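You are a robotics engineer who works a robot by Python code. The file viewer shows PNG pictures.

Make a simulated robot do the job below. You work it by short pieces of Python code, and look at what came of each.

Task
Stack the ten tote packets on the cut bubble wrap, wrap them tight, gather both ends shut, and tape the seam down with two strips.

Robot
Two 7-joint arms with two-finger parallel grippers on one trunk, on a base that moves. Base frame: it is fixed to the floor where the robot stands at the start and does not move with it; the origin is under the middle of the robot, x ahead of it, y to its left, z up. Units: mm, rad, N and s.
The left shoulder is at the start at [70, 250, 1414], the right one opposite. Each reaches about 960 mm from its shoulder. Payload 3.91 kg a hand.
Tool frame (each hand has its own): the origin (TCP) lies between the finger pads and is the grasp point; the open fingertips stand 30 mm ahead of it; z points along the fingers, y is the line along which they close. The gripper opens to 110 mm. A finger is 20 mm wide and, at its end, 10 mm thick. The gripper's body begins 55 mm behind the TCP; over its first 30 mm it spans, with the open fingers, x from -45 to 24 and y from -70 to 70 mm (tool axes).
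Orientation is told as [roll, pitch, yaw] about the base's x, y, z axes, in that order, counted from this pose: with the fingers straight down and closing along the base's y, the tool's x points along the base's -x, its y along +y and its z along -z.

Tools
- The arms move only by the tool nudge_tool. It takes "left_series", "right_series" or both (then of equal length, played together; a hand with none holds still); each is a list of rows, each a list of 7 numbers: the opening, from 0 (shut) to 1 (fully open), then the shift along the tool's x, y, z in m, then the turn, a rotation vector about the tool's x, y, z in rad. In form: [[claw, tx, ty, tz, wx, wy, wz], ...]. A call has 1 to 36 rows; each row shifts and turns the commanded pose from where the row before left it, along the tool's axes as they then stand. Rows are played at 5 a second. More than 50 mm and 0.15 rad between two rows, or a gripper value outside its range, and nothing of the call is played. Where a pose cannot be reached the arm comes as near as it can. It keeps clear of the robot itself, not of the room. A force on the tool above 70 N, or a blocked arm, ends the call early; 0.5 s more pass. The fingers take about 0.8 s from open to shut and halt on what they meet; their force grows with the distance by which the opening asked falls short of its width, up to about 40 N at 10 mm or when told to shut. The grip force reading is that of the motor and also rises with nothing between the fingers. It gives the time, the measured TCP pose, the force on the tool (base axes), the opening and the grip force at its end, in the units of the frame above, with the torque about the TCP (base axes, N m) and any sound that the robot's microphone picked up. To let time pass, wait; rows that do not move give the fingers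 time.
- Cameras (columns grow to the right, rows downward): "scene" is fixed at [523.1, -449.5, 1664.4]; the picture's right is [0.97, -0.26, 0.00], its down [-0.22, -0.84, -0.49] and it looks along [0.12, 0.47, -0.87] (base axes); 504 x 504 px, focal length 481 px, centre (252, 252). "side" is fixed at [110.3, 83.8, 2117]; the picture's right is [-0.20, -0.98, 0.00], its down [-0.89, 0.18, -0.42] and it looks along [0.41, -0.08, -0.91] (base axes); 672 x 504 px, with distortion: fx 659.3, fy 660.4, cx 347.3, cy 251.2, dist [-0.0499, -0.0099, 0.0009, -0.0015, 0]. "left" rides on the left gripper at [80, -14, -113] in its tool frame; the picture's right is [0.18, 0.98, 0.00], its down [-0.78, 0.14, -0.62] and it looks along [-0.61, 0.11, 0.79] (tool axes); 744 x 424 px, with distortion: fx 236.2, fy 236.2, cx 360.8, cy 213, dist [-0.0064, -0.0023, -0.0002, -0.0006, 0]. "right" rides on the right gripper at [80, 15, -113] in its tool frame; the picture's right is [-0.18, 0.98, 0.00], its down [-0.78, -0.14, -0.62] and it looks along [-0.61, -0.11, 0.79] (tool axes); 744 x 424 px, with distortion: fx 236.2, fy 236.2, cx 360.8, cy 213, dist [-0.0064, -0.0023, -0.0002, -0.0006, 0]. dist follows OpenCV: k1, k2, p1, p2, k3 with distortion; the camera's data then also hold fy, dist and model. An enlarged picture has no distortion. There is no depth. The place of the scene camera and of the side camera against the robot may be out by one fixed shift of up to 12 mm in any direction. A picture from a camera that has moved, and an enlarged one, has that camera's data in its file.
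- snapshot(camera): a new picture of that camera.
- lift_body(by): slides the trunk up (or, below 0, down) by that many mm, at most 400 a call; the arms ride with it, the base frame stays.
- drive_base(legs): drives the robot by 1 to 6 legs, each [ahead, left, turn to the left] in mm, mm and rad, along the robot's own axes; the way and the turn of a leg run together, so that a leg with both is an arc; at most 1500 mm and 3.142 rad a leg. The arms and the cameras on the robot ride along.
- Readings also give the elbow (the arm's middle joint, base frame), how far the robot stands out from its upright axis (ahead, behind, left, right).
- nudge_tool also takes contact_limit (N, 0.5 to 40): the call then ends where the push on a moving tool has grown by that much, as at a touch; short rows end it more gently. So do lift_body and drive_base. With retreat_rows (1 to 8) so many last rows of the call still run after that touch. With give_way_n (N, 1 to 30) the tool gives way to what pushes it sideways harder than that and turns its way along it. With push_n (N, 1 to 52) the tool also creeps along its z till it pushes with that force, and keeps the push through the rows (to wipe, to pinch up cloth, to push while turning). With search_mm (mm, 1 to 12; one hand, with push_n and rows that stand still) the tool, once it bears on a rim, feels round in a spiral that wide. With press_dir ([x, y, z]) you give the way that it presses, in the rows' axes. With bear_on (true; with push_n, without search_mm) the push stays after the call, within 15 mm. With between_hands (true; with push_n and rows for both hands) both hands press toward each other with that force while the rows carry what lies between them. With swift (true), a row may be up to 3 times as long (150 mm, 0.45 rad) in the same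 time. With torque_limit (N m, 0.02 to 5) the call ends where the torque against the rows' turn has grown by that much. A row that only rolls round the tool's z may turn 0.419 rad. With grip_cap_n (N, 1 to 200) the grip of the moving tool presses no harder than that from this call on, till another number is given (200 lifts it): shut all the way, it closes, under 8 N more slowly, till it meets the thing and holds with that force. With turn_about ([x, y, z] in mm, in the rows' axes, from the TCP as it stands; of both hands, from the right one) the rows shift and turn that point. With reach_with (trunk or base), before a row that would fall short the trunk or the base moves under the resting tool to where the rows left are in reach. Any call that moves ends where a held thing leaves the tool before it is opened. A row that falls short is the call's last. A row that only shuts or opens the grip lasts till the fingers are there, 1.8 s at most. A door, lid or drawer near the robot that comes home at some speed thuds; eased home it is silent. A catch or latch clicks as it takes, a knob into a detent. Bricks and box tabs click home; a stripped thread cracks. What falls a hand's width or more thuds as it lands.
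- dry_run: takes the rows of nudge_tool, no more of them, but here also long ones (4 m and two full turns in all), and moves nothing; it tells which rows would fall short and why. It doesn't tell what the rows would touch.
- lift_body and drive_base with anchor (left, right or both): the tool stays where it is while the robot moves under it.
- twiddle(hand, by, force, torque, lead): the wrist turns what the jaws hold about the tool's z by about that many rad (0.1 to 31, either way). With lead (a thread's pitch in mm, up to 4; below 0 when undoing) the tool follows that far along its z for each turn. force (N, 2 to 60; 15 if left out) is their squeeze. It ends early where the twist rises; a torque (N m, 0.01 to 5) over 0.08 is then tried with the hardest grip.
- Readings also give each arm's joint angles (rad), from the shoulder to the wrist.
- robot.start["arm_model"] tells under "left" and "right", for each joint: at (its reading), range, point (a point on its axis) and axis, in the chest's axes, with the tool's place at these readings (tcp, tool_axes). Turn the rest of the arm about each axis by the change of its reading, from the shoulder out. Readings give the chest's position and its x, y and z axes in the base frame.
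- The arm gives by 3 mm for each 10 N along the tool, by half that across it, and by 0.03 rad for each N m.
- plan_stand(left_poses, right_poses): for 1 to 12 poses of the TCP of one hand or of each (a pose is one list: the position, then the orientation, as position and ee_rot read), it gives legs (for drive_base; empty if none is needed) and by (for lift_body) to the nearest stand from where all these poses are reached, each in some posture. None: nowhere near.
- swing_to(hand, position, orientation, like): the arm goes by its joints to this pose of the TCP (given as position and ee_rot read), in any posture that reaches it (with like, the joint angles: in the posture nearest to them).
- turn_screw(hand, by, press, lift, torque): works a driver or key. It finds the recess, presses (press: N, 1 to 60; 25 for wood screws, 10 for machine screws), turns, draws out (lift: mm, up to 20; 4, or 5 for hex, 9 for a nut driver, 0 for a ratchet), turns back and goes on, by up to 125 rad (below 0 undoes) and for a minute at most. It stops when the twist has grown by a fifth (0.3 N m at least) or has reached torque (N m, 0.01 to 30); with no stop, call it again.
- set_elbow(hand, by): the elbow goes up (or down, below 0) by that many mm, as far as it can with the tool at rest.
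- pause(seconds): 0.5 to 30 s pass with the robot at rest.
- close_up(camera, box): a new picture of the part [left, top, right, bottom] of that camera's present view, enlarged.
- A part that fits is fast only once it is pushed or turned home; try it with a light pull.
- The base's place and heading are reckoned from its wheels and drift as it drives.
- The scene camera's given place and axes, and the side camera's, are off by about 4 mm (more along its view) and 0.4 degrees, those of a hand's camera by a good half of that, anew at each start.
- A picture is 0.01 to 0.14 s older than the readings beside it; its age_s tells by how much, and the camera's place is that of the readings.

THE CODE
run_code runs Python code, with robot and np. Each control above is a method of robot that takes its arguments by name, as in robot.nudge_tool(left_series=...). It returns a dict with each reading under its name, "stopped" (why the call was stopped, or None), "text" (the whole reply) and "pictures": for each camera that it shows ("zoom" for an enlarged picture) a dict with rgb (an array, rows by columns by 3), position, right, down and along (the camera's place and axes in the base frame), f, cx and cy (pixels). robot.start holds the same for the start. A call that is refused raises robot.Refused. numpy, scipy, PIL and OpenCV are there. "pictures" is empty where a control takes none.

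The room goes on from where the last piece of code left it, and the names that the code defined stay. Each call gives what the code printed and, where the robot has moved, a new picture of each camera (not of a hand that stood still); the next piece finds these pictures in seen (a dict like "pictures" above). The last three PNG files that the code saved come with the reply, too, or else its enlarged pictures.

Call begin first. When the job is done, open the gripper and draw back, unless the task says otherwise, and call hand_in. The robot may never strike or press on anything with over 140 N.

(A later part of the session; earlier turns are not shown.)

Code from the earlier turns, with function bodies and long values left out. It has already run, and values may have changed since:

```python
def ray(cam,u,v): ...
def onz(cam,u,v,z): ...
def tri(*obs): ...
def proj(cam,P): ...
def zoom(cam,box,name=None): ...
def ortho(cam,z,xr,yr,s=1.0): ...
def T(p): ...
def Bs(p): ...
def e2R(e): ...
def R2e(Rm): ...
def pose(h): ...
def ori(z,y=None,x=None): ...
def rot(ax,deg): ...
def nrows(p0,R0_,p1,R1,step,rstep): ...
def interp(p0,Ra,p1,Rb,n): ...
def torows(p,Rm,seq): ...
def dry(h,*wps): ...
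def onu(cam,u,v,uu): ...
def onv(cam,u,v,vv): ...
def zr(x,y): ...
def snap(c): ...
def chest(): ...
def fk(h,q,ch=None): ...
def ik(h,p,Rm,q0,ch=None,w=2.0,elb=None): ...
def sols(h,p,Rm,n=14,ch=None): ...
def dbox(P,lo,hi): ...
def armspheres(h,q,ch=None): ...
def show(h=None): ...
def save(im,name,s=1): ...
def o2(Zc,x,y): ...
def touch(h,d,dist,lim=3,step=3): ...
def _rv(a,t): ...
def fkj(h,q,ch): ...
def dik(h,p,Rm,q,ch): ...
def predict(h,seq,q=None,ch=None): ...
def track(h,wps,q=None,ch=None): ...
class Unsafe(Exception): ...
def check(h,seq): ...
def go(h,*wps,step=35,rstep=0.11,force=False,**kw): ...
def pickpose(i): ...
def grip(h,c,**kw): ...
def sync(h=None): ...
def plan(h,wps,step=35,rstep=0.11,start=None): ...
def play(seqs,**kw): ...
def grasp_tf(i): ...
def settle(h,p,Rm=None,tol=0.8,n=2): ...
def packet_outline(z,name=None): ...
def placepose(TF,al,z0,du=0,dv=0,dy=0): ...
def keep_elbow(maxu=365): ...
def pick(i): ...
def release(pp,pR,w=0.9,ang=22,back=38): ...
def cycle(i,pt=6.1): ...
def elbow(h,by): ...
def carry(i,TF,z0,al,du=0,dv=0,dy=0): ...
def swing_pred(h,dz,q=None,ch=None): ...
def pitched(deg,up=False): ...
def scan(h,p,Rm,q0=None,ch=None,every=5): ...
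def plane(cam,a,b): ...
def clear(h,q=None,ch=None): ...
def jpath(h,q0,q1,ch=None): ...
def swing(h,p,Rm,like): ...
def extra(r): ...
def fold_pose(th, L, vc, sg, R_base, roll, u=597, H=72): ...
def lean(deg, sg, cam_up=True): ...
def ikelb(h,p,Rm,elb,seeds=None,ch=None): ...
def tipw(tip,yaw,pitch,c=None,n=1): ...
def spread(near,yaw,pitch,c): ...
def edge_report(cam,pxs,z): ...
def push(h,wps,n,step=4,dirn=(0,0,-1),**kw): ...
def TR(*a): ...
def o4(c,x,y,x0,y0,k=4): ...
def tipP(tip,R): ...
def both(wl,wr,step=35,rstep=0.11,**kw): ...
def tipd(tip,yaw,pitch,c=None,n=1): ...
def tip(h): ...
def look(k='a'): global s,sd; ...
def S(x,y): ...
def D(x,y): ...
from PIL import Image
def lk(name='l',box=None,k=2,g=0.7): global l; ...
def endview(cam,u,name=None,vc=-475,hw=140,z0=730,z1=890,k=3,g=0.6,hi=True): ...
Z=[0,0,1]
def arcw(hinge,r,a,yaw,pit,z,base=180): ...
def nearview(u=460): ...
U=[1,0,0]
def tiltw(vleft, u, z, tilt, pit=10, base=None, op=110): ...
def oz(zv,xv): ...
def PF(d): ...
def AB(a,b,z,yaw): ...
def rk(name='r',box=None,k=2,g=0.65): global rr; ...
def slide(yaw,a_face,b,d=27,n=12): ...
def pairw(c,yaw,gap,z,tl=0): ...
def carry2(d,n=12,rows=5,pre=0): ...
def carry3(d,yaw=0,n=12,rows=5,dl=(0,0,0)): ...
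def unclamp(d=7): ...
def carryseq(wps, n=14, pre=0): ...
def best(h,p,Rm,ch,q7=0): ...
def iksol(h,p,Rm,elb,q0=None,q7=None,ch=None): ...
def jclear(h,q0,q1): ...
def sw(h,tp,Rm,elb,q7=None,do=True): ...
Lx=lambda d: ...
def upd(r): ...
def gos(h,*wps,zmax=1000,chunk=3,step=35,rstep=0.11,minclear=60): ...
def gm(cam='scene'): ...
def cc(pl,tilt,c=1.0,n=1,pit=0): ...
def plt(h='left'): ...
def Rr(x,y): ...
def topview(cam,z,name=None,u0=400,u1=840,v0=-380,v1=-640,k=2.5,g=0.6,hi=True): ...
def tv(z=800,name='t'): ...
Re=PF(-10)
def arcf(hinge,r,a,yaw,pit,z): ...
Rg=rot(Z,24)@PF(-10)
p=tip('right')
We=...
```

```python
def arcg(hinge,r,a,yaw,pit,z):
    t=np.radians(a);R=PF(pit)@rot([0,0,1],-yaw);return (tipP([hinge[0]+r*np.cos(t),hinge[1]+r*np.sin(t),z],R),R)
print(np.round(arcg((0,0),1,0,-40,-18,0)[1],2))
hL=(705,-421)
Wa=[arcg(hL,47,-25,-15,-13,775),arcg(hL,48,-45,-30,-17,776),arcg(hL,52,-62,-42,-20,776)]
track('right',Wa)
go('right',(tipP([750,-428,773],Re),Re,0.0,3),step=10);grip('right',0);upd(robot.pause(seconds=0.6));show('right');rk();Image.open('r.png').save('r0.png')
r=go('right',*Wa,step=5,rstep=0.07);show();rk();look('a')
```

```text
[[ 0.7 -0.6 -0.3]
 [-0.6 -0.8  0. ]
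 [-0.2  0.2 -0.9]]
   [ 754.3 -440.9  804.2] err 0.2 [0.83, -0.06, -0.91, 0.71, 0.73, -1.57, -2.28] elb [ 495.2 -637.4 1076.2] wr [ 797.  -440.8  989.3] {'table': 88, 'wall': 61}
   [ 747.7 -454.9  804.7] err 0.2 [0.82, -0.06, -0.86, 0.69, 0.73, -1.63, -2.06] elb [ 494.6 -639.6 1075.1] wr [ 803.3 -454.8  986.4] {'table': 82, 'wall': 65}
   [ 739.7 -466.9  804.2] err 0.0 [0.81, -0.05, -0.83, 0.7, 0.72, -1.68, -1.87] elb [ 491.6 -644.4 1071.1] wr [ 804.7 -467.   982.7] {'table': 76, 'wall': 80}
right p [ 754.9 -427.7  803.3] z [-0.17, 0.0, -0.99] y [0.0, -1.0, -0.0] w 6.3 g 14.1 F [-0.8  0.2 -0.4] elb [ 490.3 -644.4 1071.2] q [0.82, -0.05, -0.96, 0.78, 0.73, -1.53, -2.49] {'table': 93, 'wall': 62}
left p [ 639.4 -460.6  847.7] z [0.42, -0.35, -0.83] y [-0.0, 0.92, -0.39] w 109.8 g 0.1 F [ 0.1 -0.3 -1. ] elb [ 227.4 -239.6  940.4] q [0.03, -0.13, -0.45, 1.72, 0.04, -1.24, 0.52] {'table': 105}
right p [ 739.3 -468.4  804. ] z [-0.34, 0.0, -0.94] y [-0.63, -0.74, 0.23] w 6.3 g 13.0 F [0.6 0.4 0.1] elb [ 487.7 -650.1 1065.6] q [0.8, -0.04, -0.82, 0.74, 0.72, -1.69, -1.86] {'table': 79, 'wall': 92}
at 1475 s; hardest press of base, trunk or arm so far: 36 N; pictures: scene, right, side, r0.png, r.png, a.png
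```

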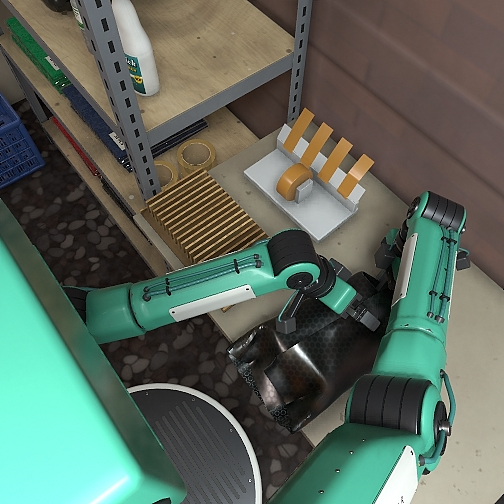

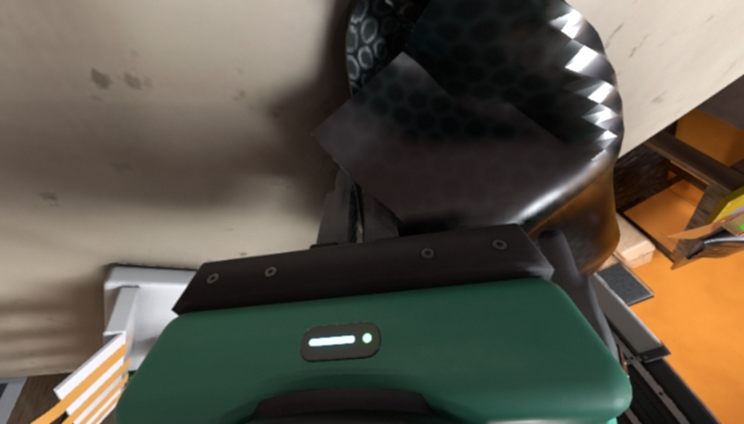

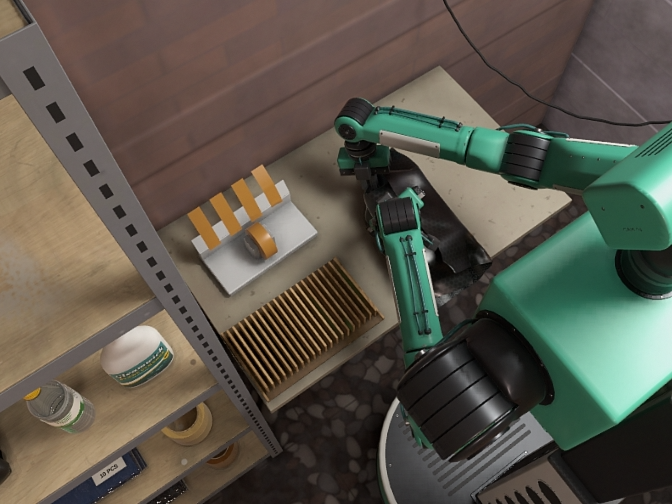

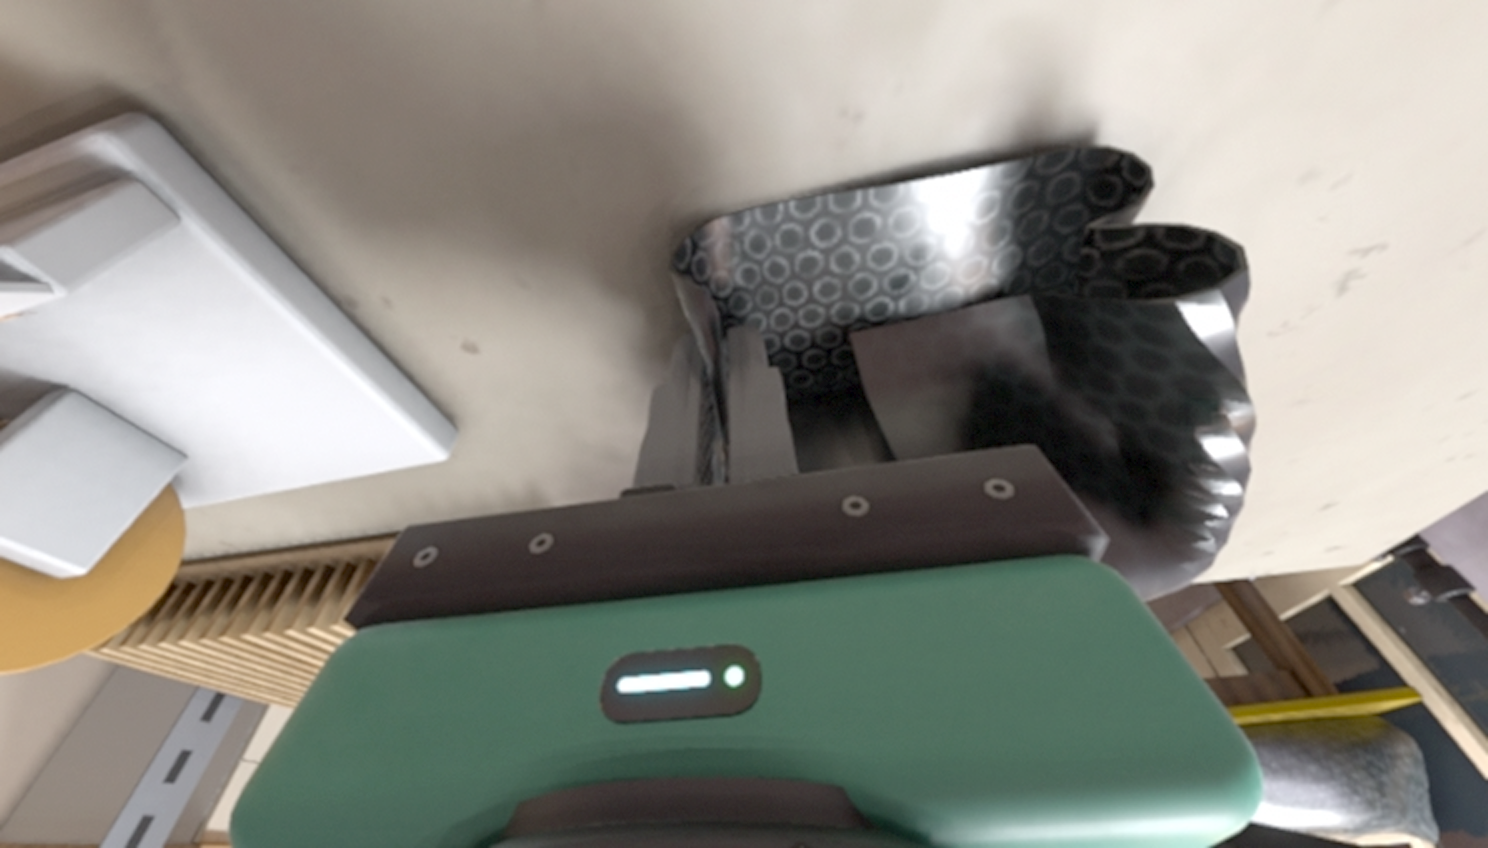

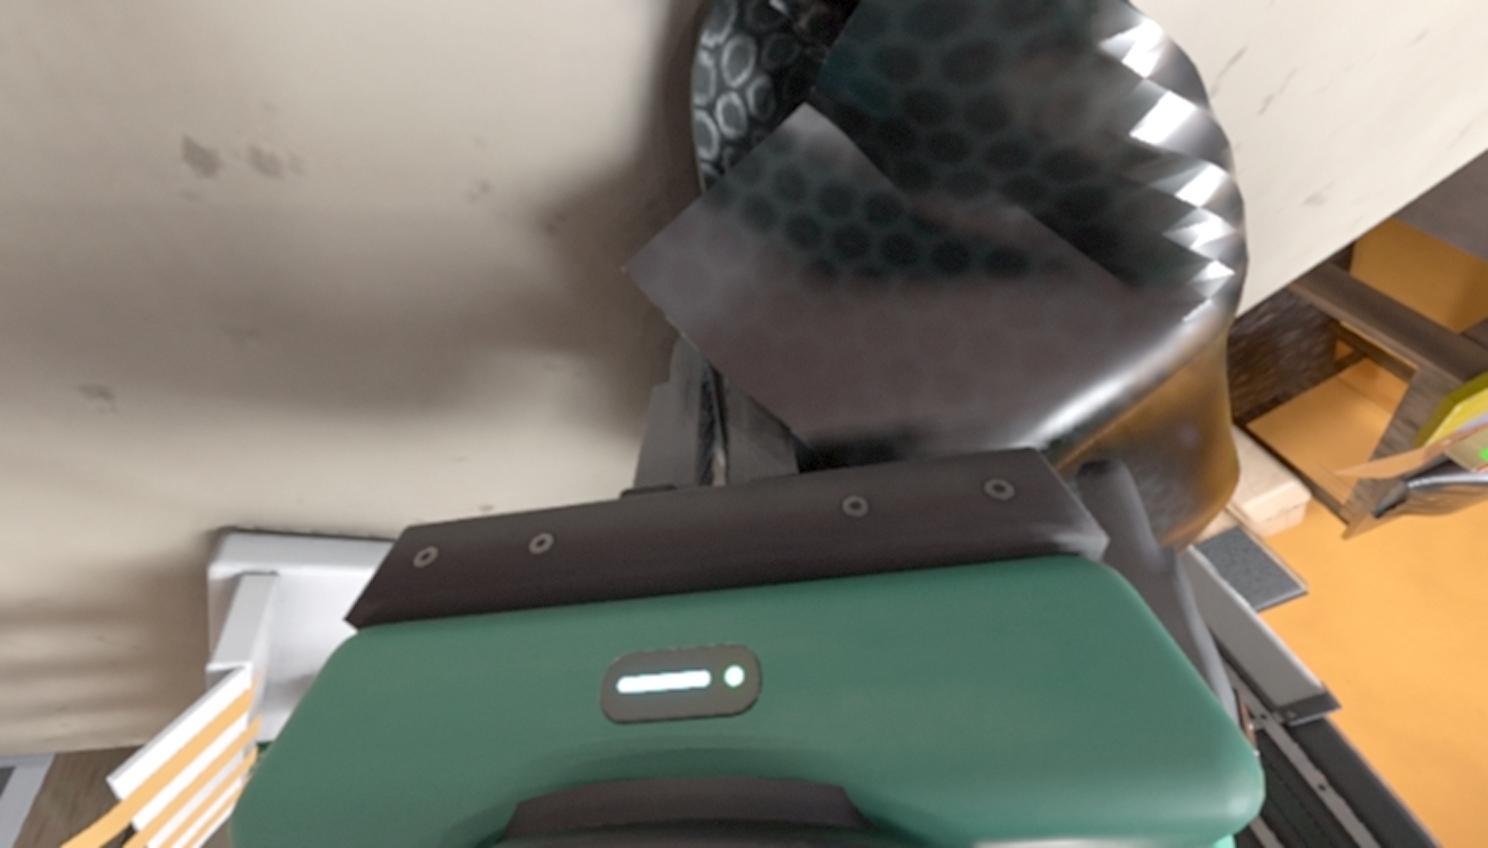

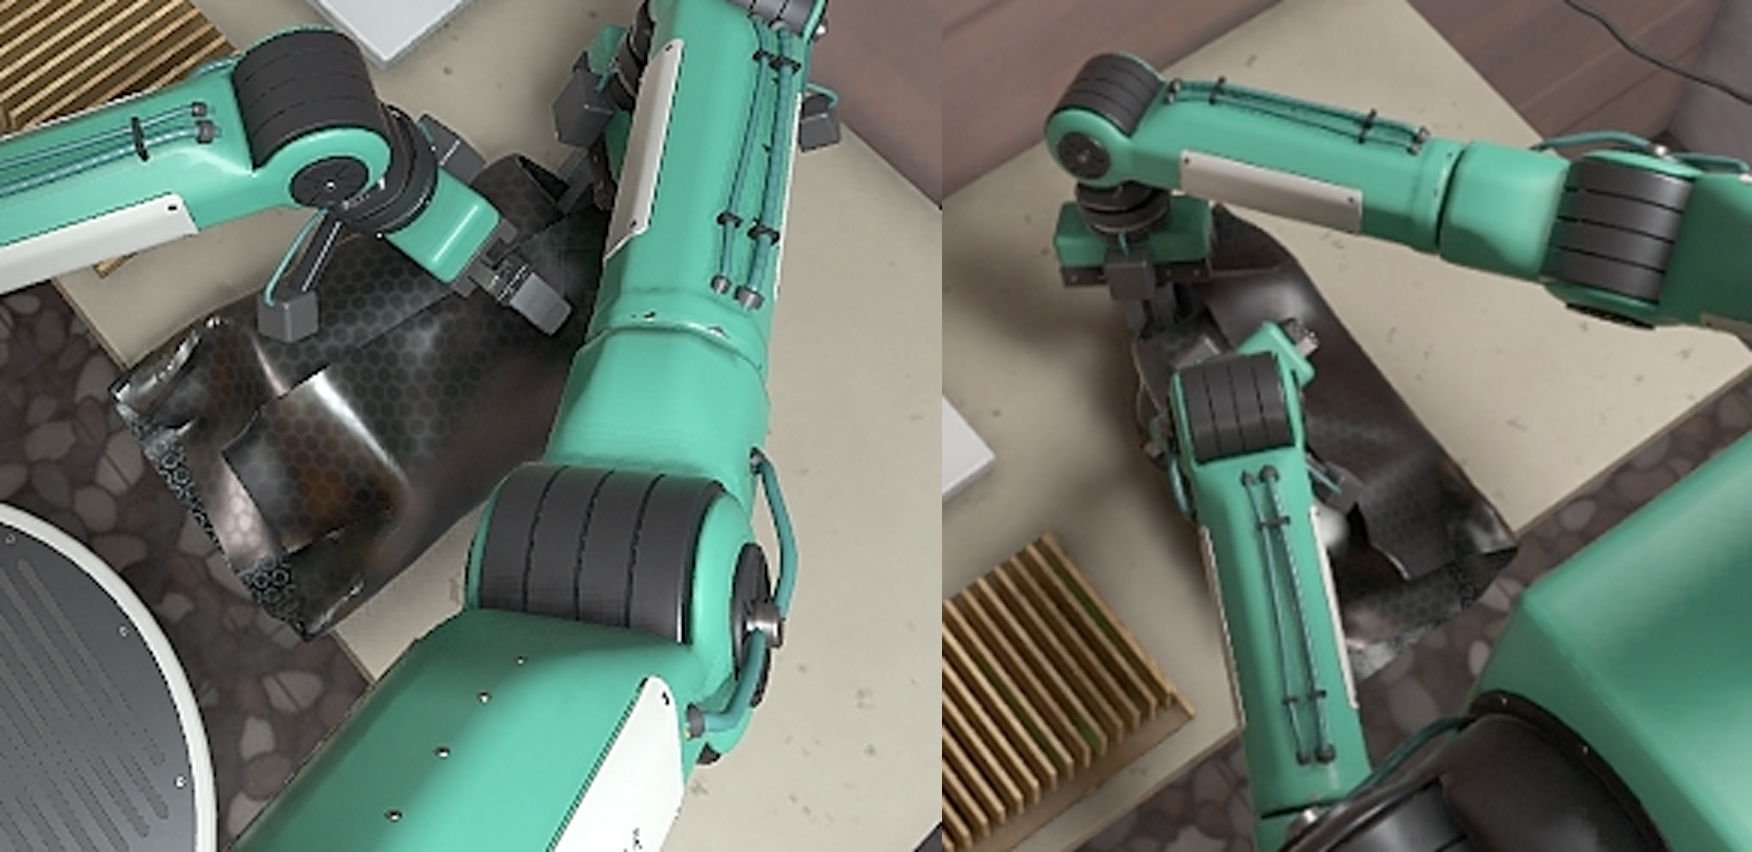

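```python
r=touch('right',(0,0,-1),7,lim=6,step=2);print(tip('right'))
Rg=pose('right')[1];p=tip('right')
grip('right',0.14)
go('right',(tipP(p+[6,8,28],Rg),Rg),(tipP([752,-450,850],Rg),Rg),(tipP([755,-490,870],PF(-17)),PF(-17)),step=12);rk();look('a');show()
```

```text
[ 728.7 -469.7  770.1]
left p [ 639.4 -460.5  847.7] z [0.42, -0.35, -0.84] y [-0.0, 0.92, -0.39] w 109.7 g 0.5 F [ 0.  -0.4  0.3] elb [ 227.4 -239.6  940.4] q [0.03, -0.13, -0.45, 1.72, 0.04, -1.24, 0.52] {'table': 105}
right p [ 762.9 -490.5  897.4] z [-0.29, -0.0, -0.96] y [0.0, -1.0, 0.0] w 15.2 g 0.1 F [-0.3 -0.3  0.1] elb [ 506.8 -694.9 1089.5] q [0.87, 0.08, -0.87, 0.99, 0.85, -1.83, -2.49] {'wall': 43}
at 1481 s; hardest press of base, trunk or arm so far: 36 N; pictures: scene, right, side, r.png, a.png
```

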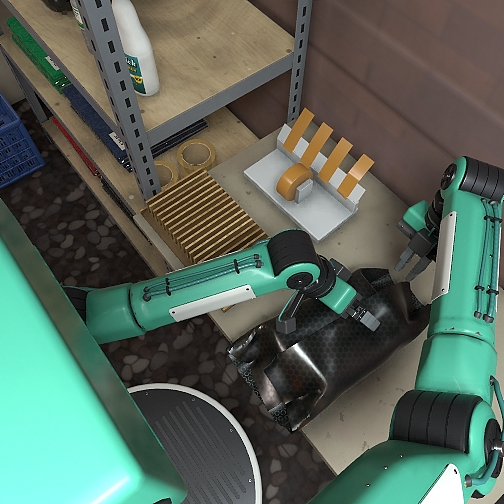

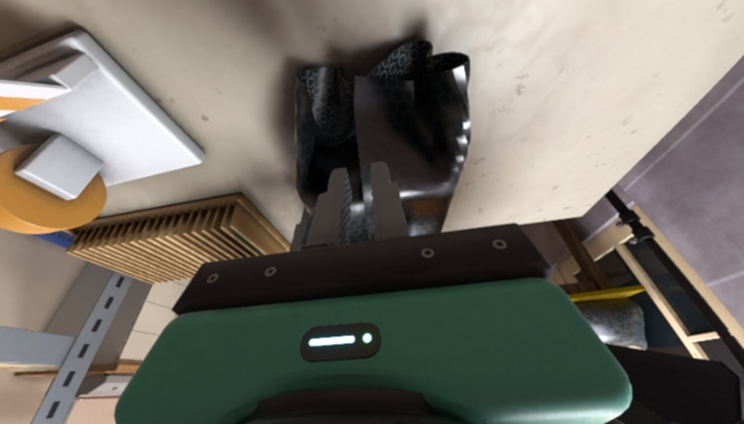

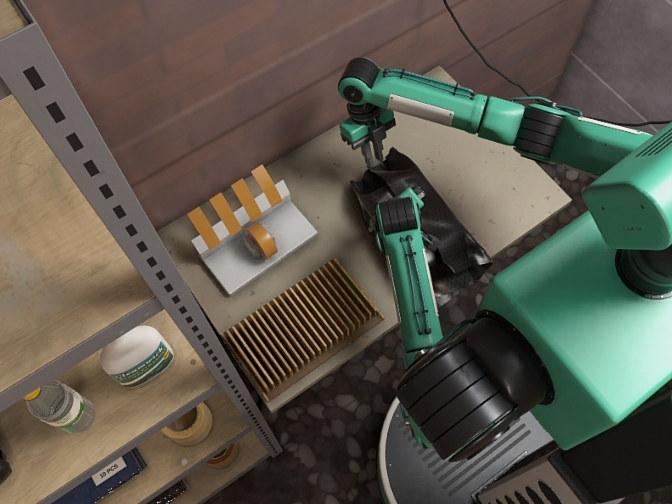

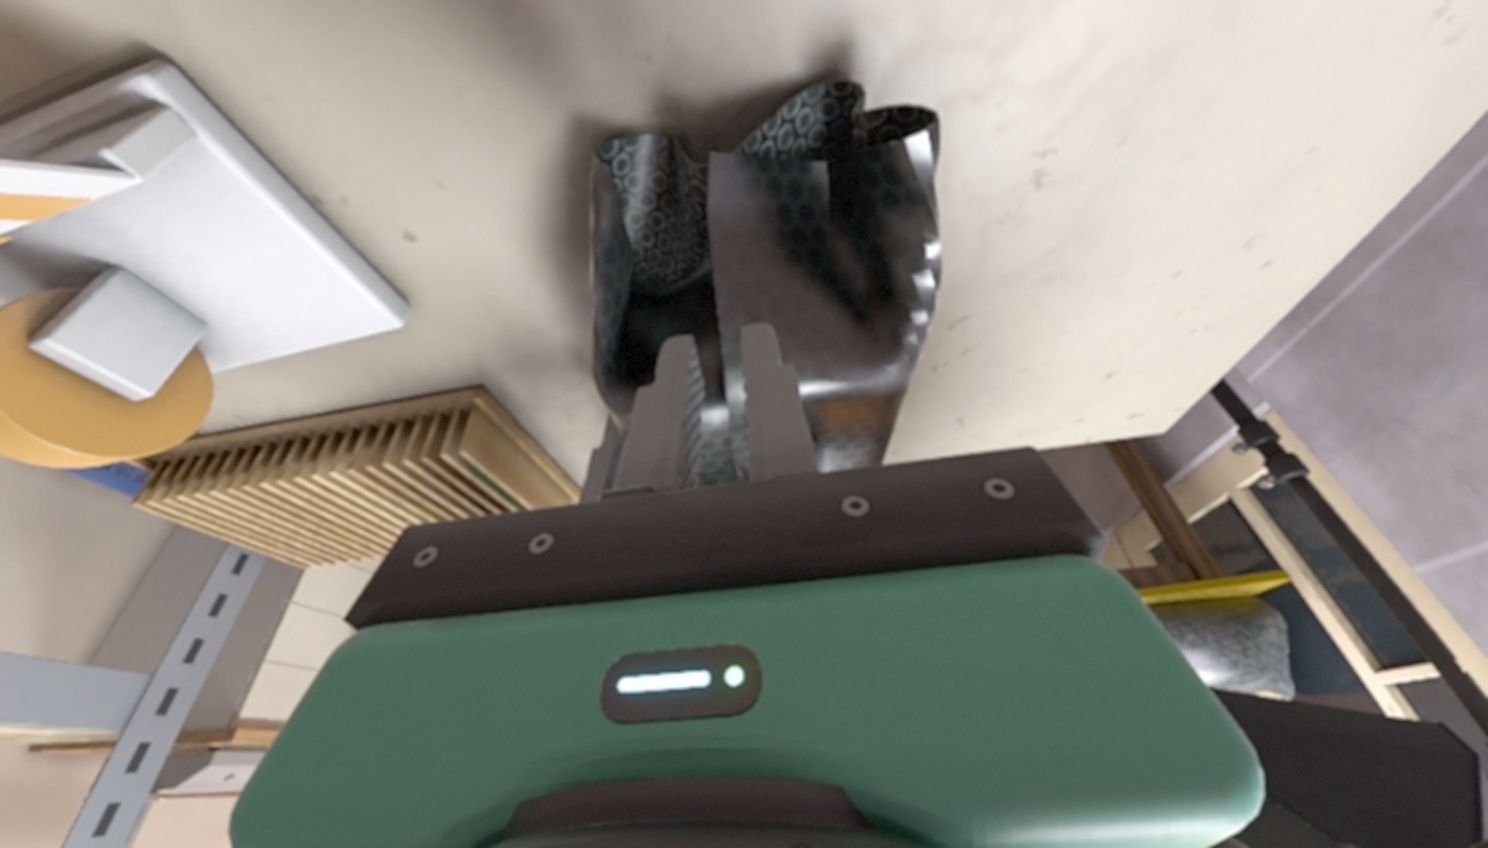

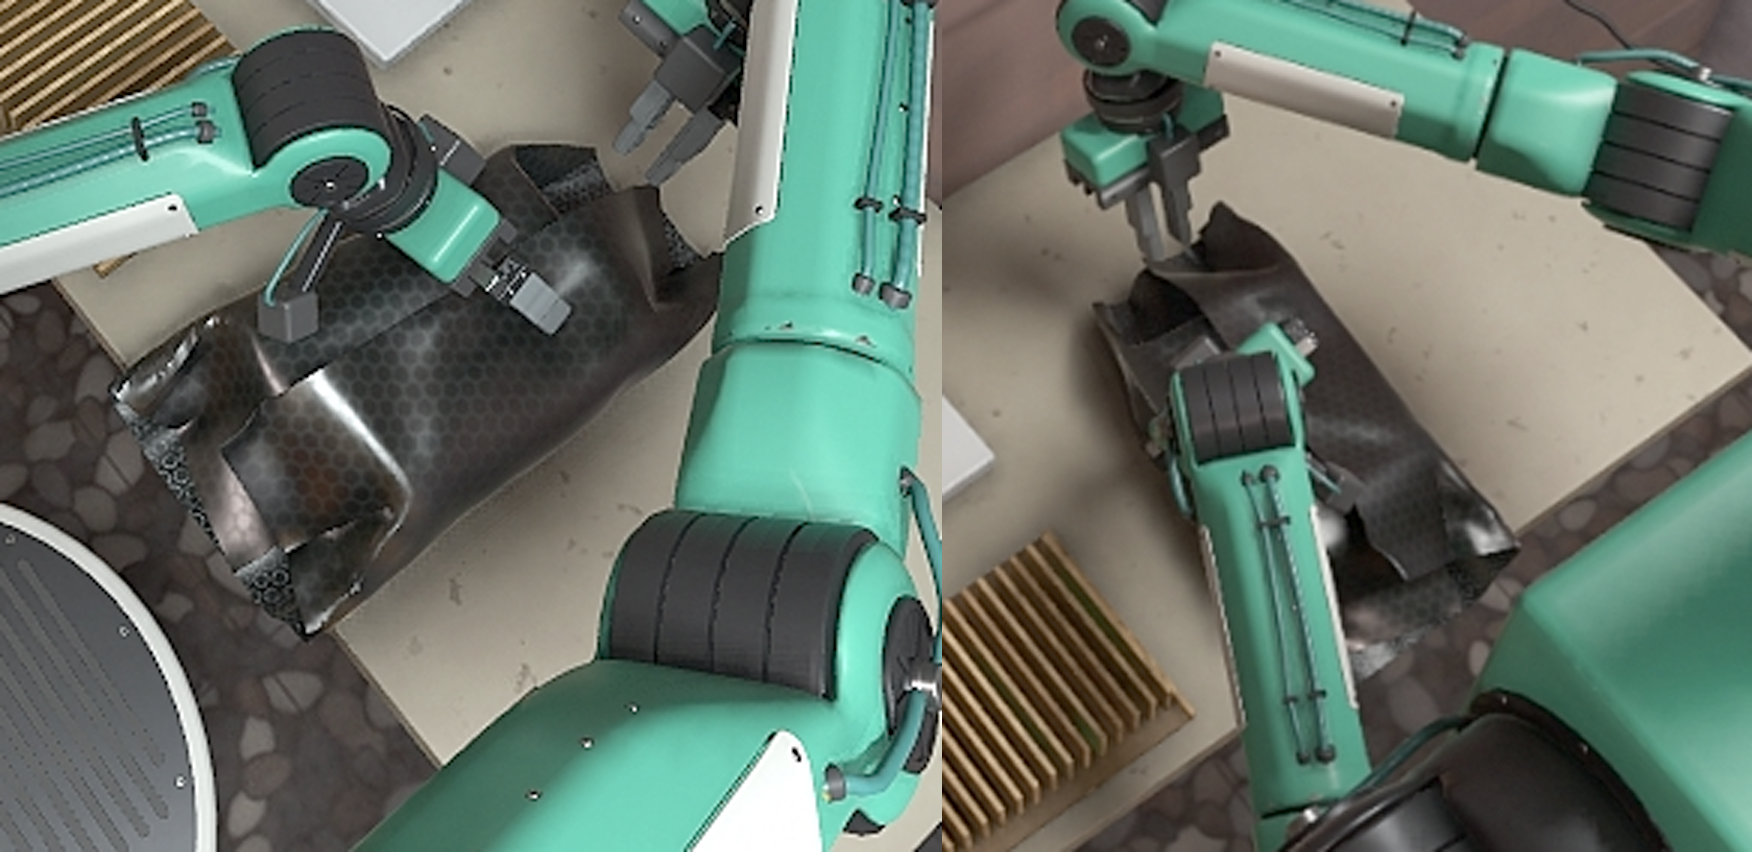

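```python
im=endview('right',775,'e',vc=-500,hw=110,z0=745,z1=870,k=5,g=0.5)
zz=zoom('right',[270,20,500,220],'z.png')
a=np.array(Image.open('z.png'));Image.fromarray((255*(a/255.)**0.5).astype(np.uint8)).resize((1116,636)).save('z.png')
print(TR(S(596,147),D(1092,303),Rr(594,150)),TR(S(657,186),D(1150,267),Rr(708,153)),TR(D(1220,200),Rr(938,110)))
```

```text
(array([ 791.3, -447.9,  779. ]), array([5.7, 5.3, 2. ])) (array([ 787.7, -496.4,  796.6]), array([8.9, 8.8, 1.5])) (array([ 791.3, -573.6,  805.8]), array([1.2, 1.2]))
at 1481 s; hardest press of base, trunk or arm so far: 36 N; pictures: e.png, z.png
```

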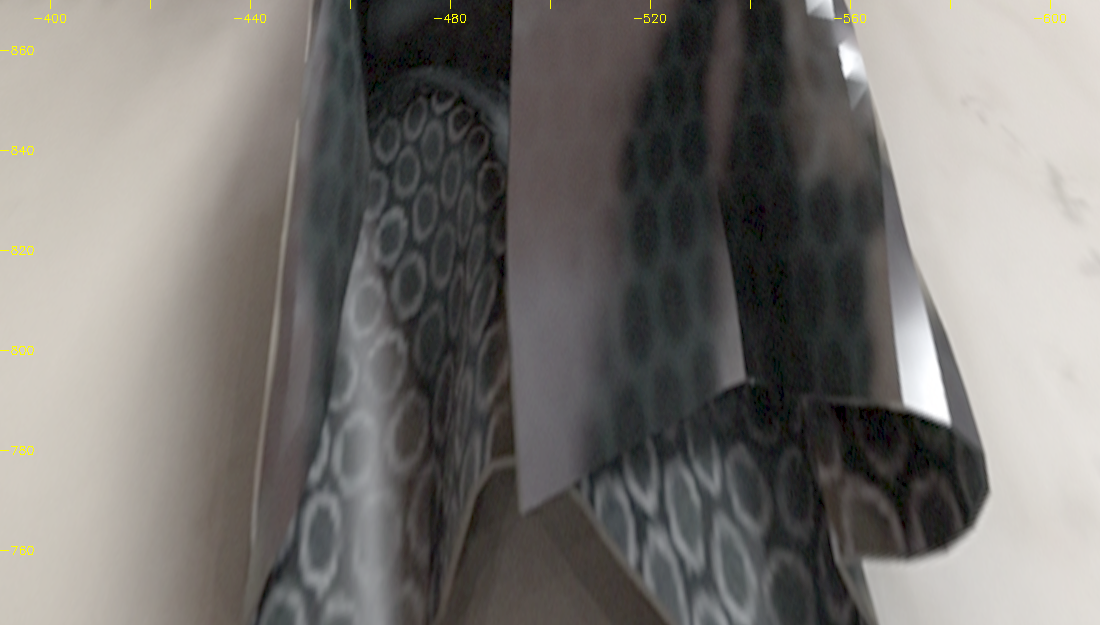

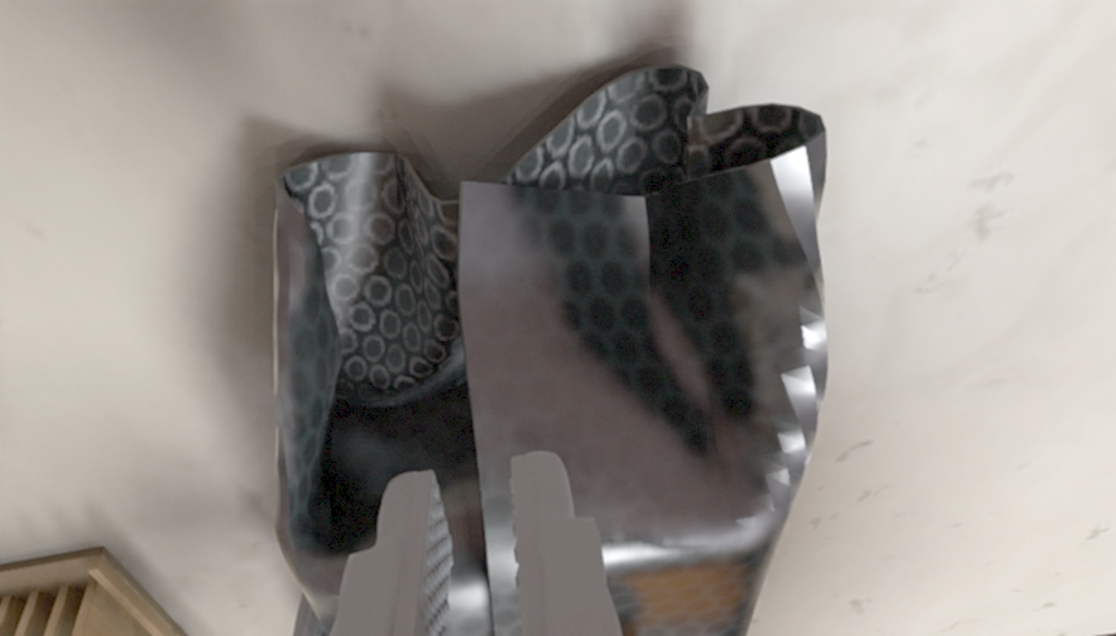

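```python
Rf=PF(-18)
go('right',(tipP([760,-515,850],Rf),Rf,0.1,2),step=20)
r=go('right',(tipP([752,-515,815],Rf),Rf),(tipP([738,-515,793],Rf),Rf),(tipP([722,-515,783],Rf),Rf),step=5,contact_limit=5);print(tip('right'));show('right');rk();Image.open('r.png').save('r0.png')
go('right',(tipP([730,-515,800],Rf),Rf),(tipP([755,-500,865],Rf),Rf),step=15);rk();look('a')
```

```text
[ 720.5 -516.   782.7]
right p [ 729.7 -516.   811.3] z [-0.31, -0.0, -0.95] y [0.0, -1.0, 0.0] w 10.6 g 0.1 F [-0.5  1.2  0.2] elb [ 480.1 -710.8 1055.9] q [0.76, 0.12, -0.9, 0.95, 0.82, -1.7, -2.54] {'table': 99, 'wall': 73}
at 1487 s; hardest press of base, trunk or arm so far: 36 N; pictures: scene, right, side, r0.png, r.png, a.png
```

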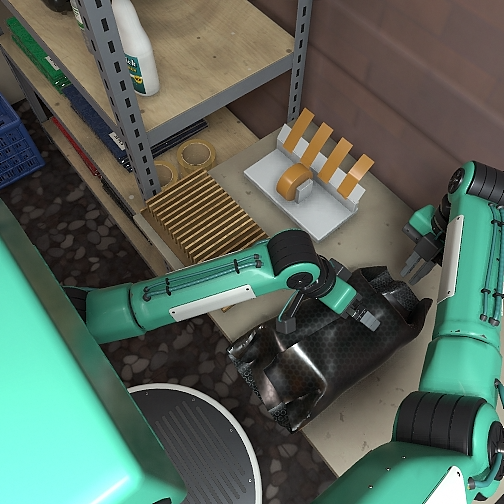

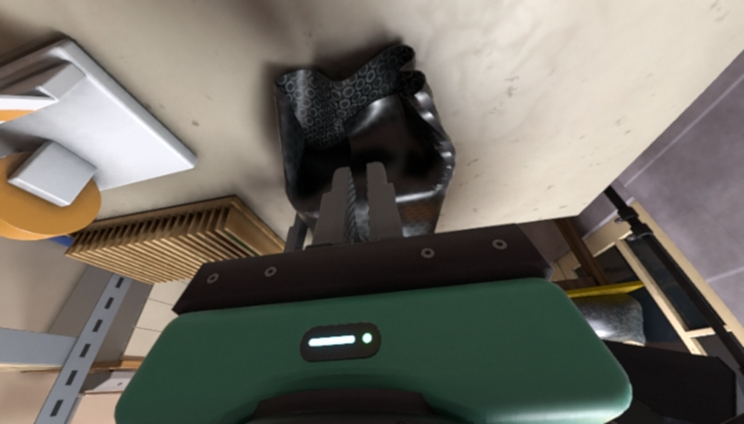

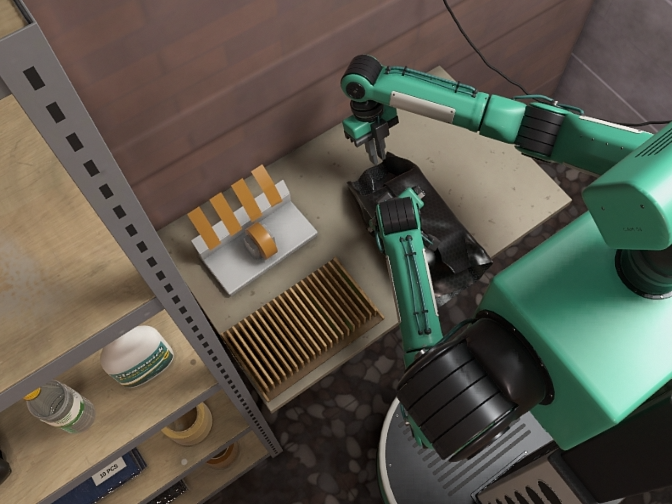

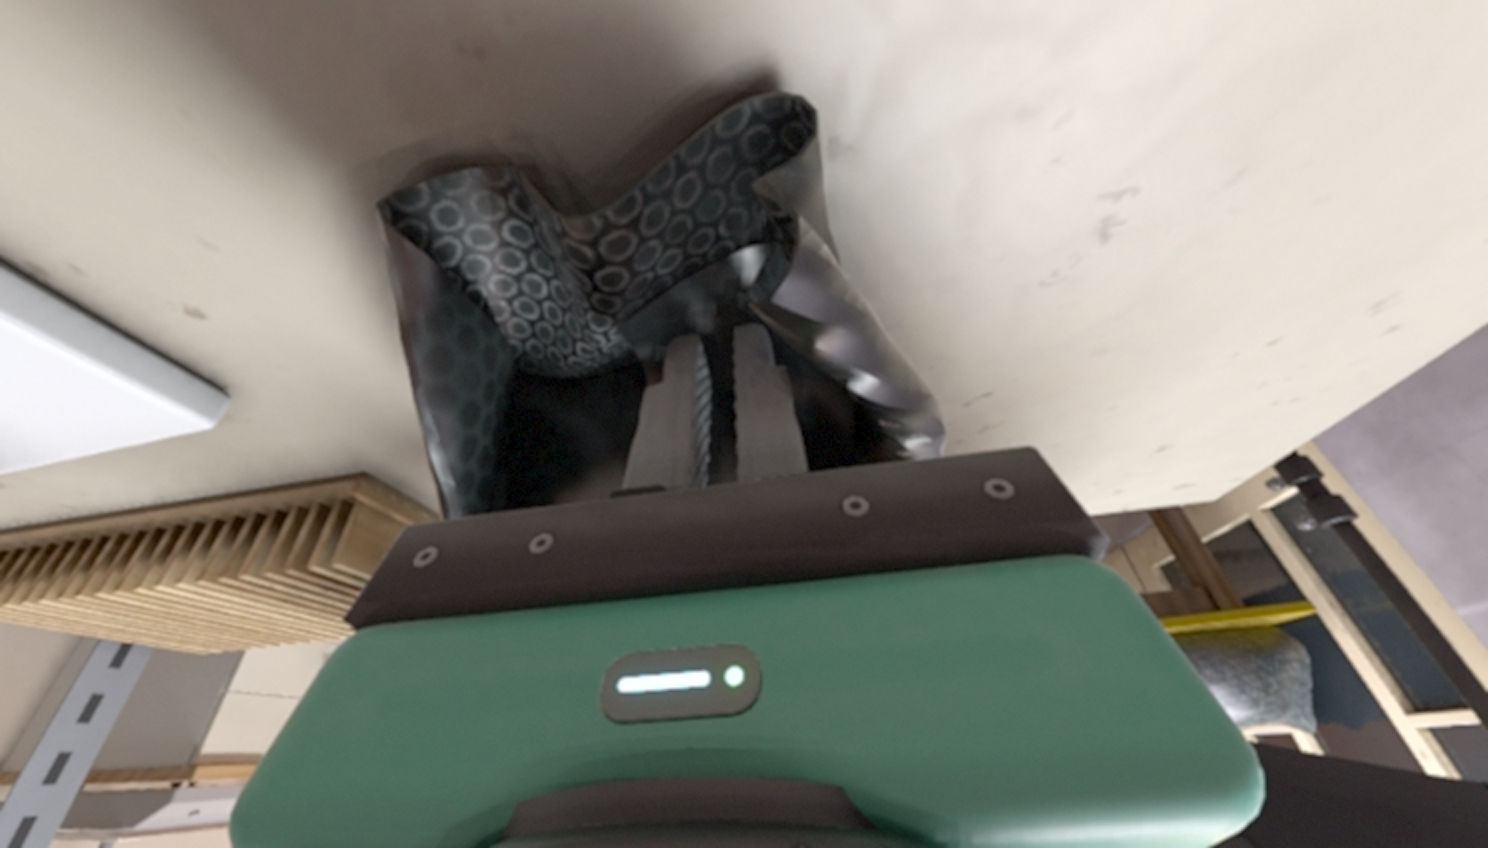

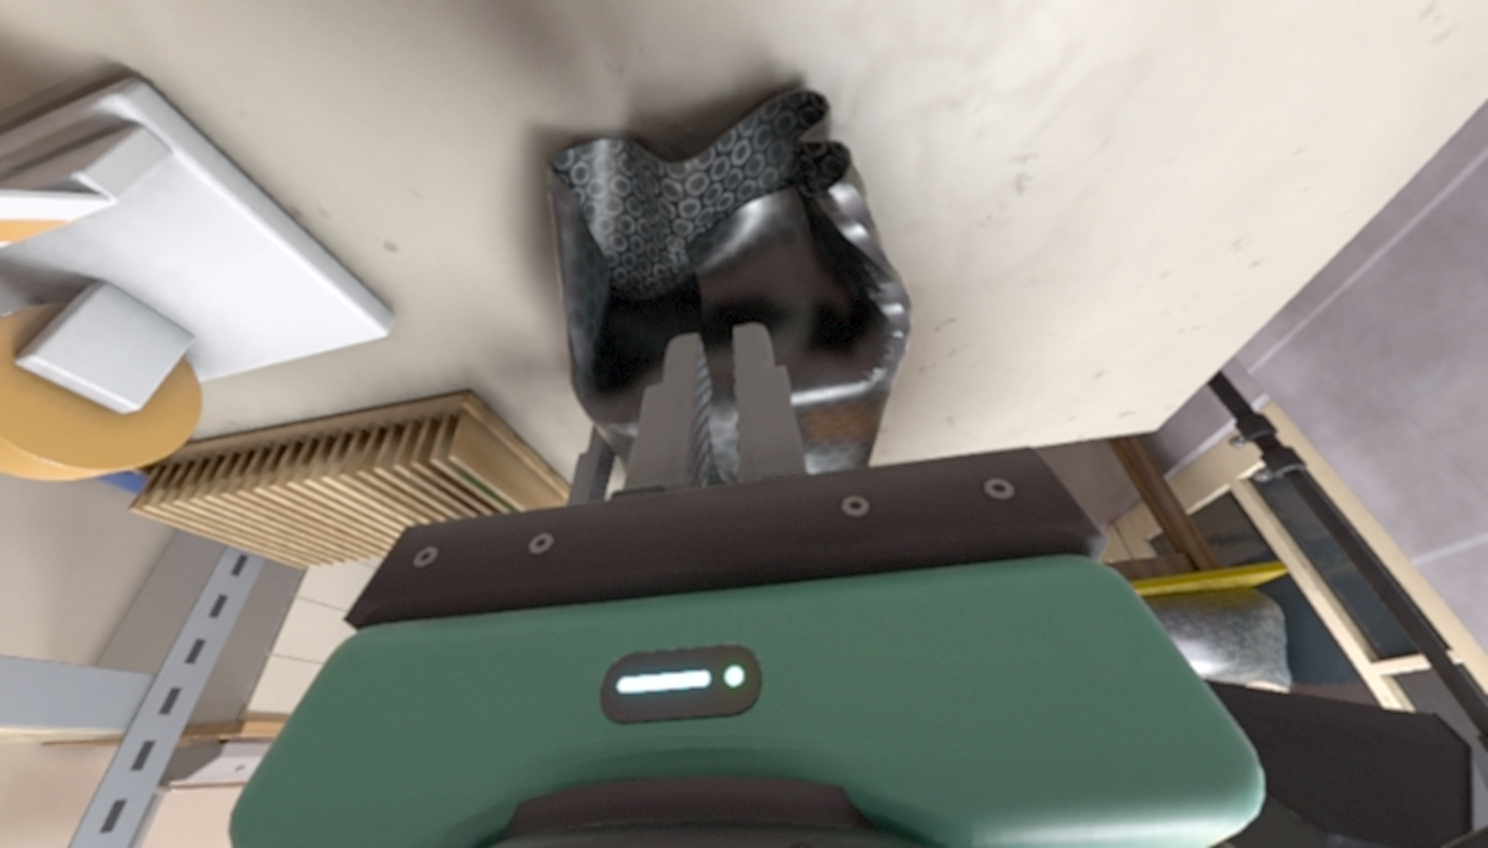

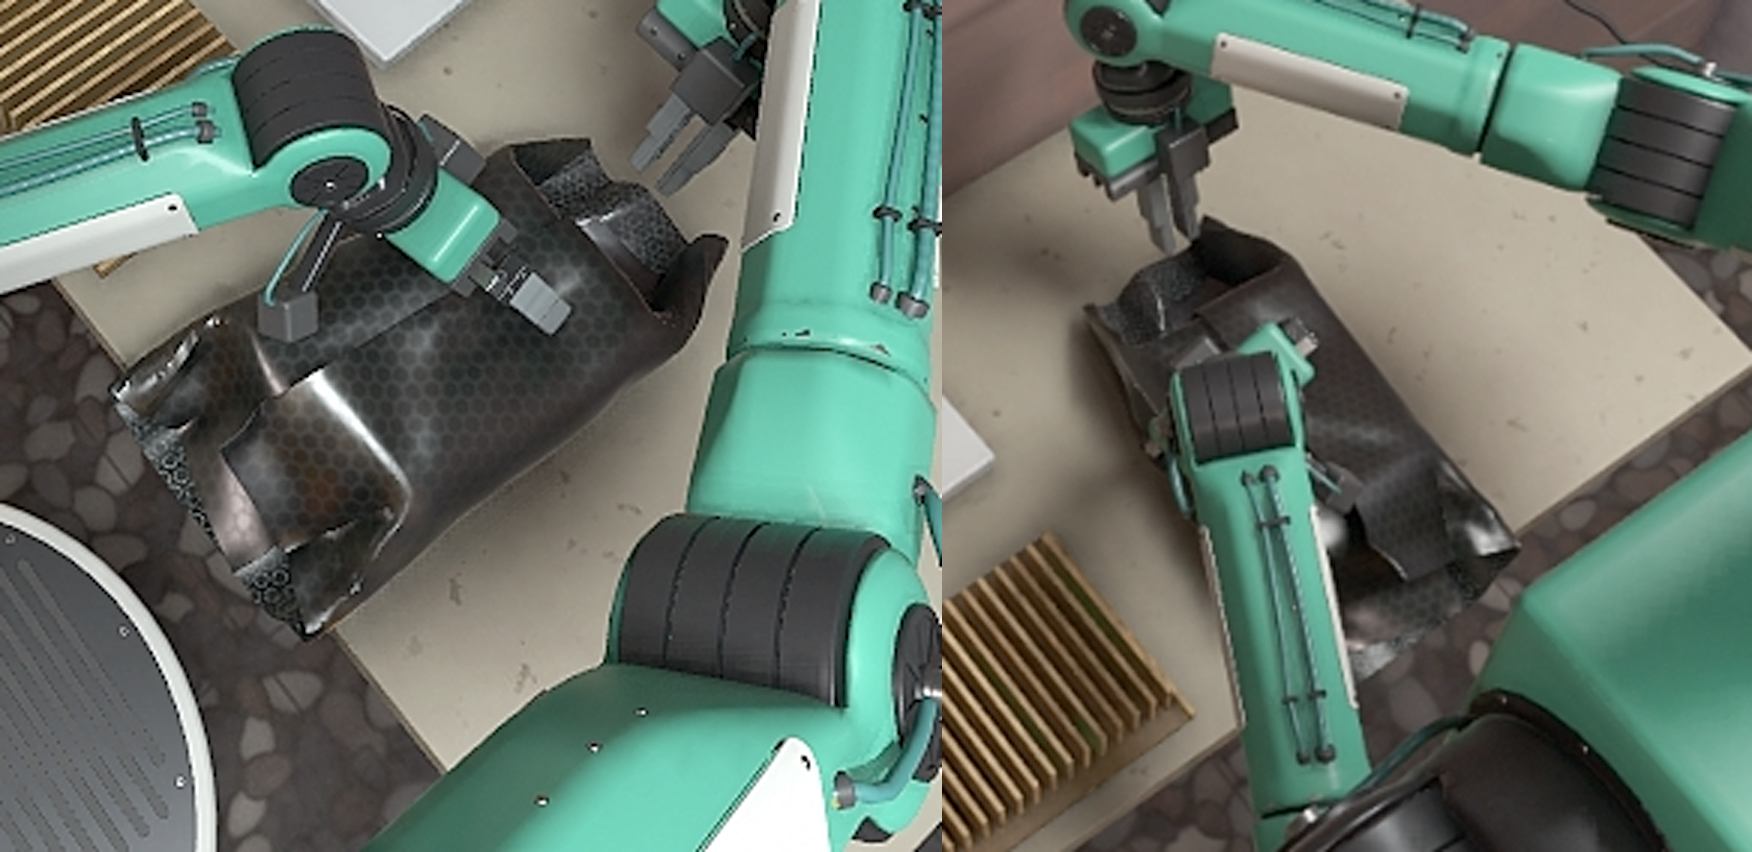

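```python
def cr(pr,tilt,c=1.0,n=1,pit=-5):
    R=rot(U,tilt)@PF(pit);return (np.array(pr,float)-30*R[:,2]-55*c*R[:,1],R,c,n)
Wc=[cr([779,-585,840],22,1,3),cr([779,-583,771],22),cr([778,-540,771],22),cr([778,-538,770],10),cr([777,-541,768],0)]
track('right',Wc)
gos('right',Wc[0],step=25,chunk=8,zmax=1130)
go('right',Wc[1],step=12,contact_limit=4);rk();Image.open('r.png').save('r0.png')
go('right',Wc[2],step=7);rk();look('a');show('right')
```

```text
[ 781.6 -545.2  888.3] err 0.0 [0.72, 0.26, -0.68, 1.16, 0.99, -1.55, -2.68] elb [ 462.1 -772.  1054.1] wr [ 798.1 -616.2 1063.8] {'wall': 38}
   [ 781.6 -543.2  819.3] err 0.0 [0.7, 0.22, -0.7, 0.99, 0.96, -1.42, -2.79] elb [ 458.1 -752.6 1044.7] wr [ 798.1 -614.2  994.8] {'table': 81, 'wall': 42}
   [ 780.6 -500.2  819.3] err 0.0 [0.71, 0.15, -0.72, 0.96, 0.93, -1.4, -2.75] elb [ 464.4 -726.2 1045. ] wr [ 797.1 -571.2  994.8] {'table': 81, 'wall': 42}
   [ 780.6 -489.   809. ] err 0.0 [0.76, 0.09, -0.83, 0.9, 0.79, -1.44, -2.63] elb [ 479.2 -702.1 1056.4] wr [ 797.1 -522.   995.4] {'table': 84, 'wall': 43}
   [ 779.6 -486.   797.9] err 0.0 [0.8, 0.04, -0.92, 0.82, 0.68, -1.47, -2.56] elb [ 489.5 -678.4 1066.3] wr [ 796.2 -486.1  987.2] {'table': 86, 'wall': 43}
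right p [ 782.3 -500.4  821.1] z [-0.09, 0.37, -0.92] y [-0.0, -0.93, -0.37] w 110.1 g 0.0 F [-0.6  0.3  0. ] elb [ 464.6 -728.7 1044.4] q [0.71, 0.16, -0.73, 0.98, 0.94, -1.4, -2.73] {'table': 86, 'wall': 43}
at 1494 s; hardest press of base, trunk or arm so far: 36 N; pictures: scene, right, side, r0.png, r.png, a.png
```

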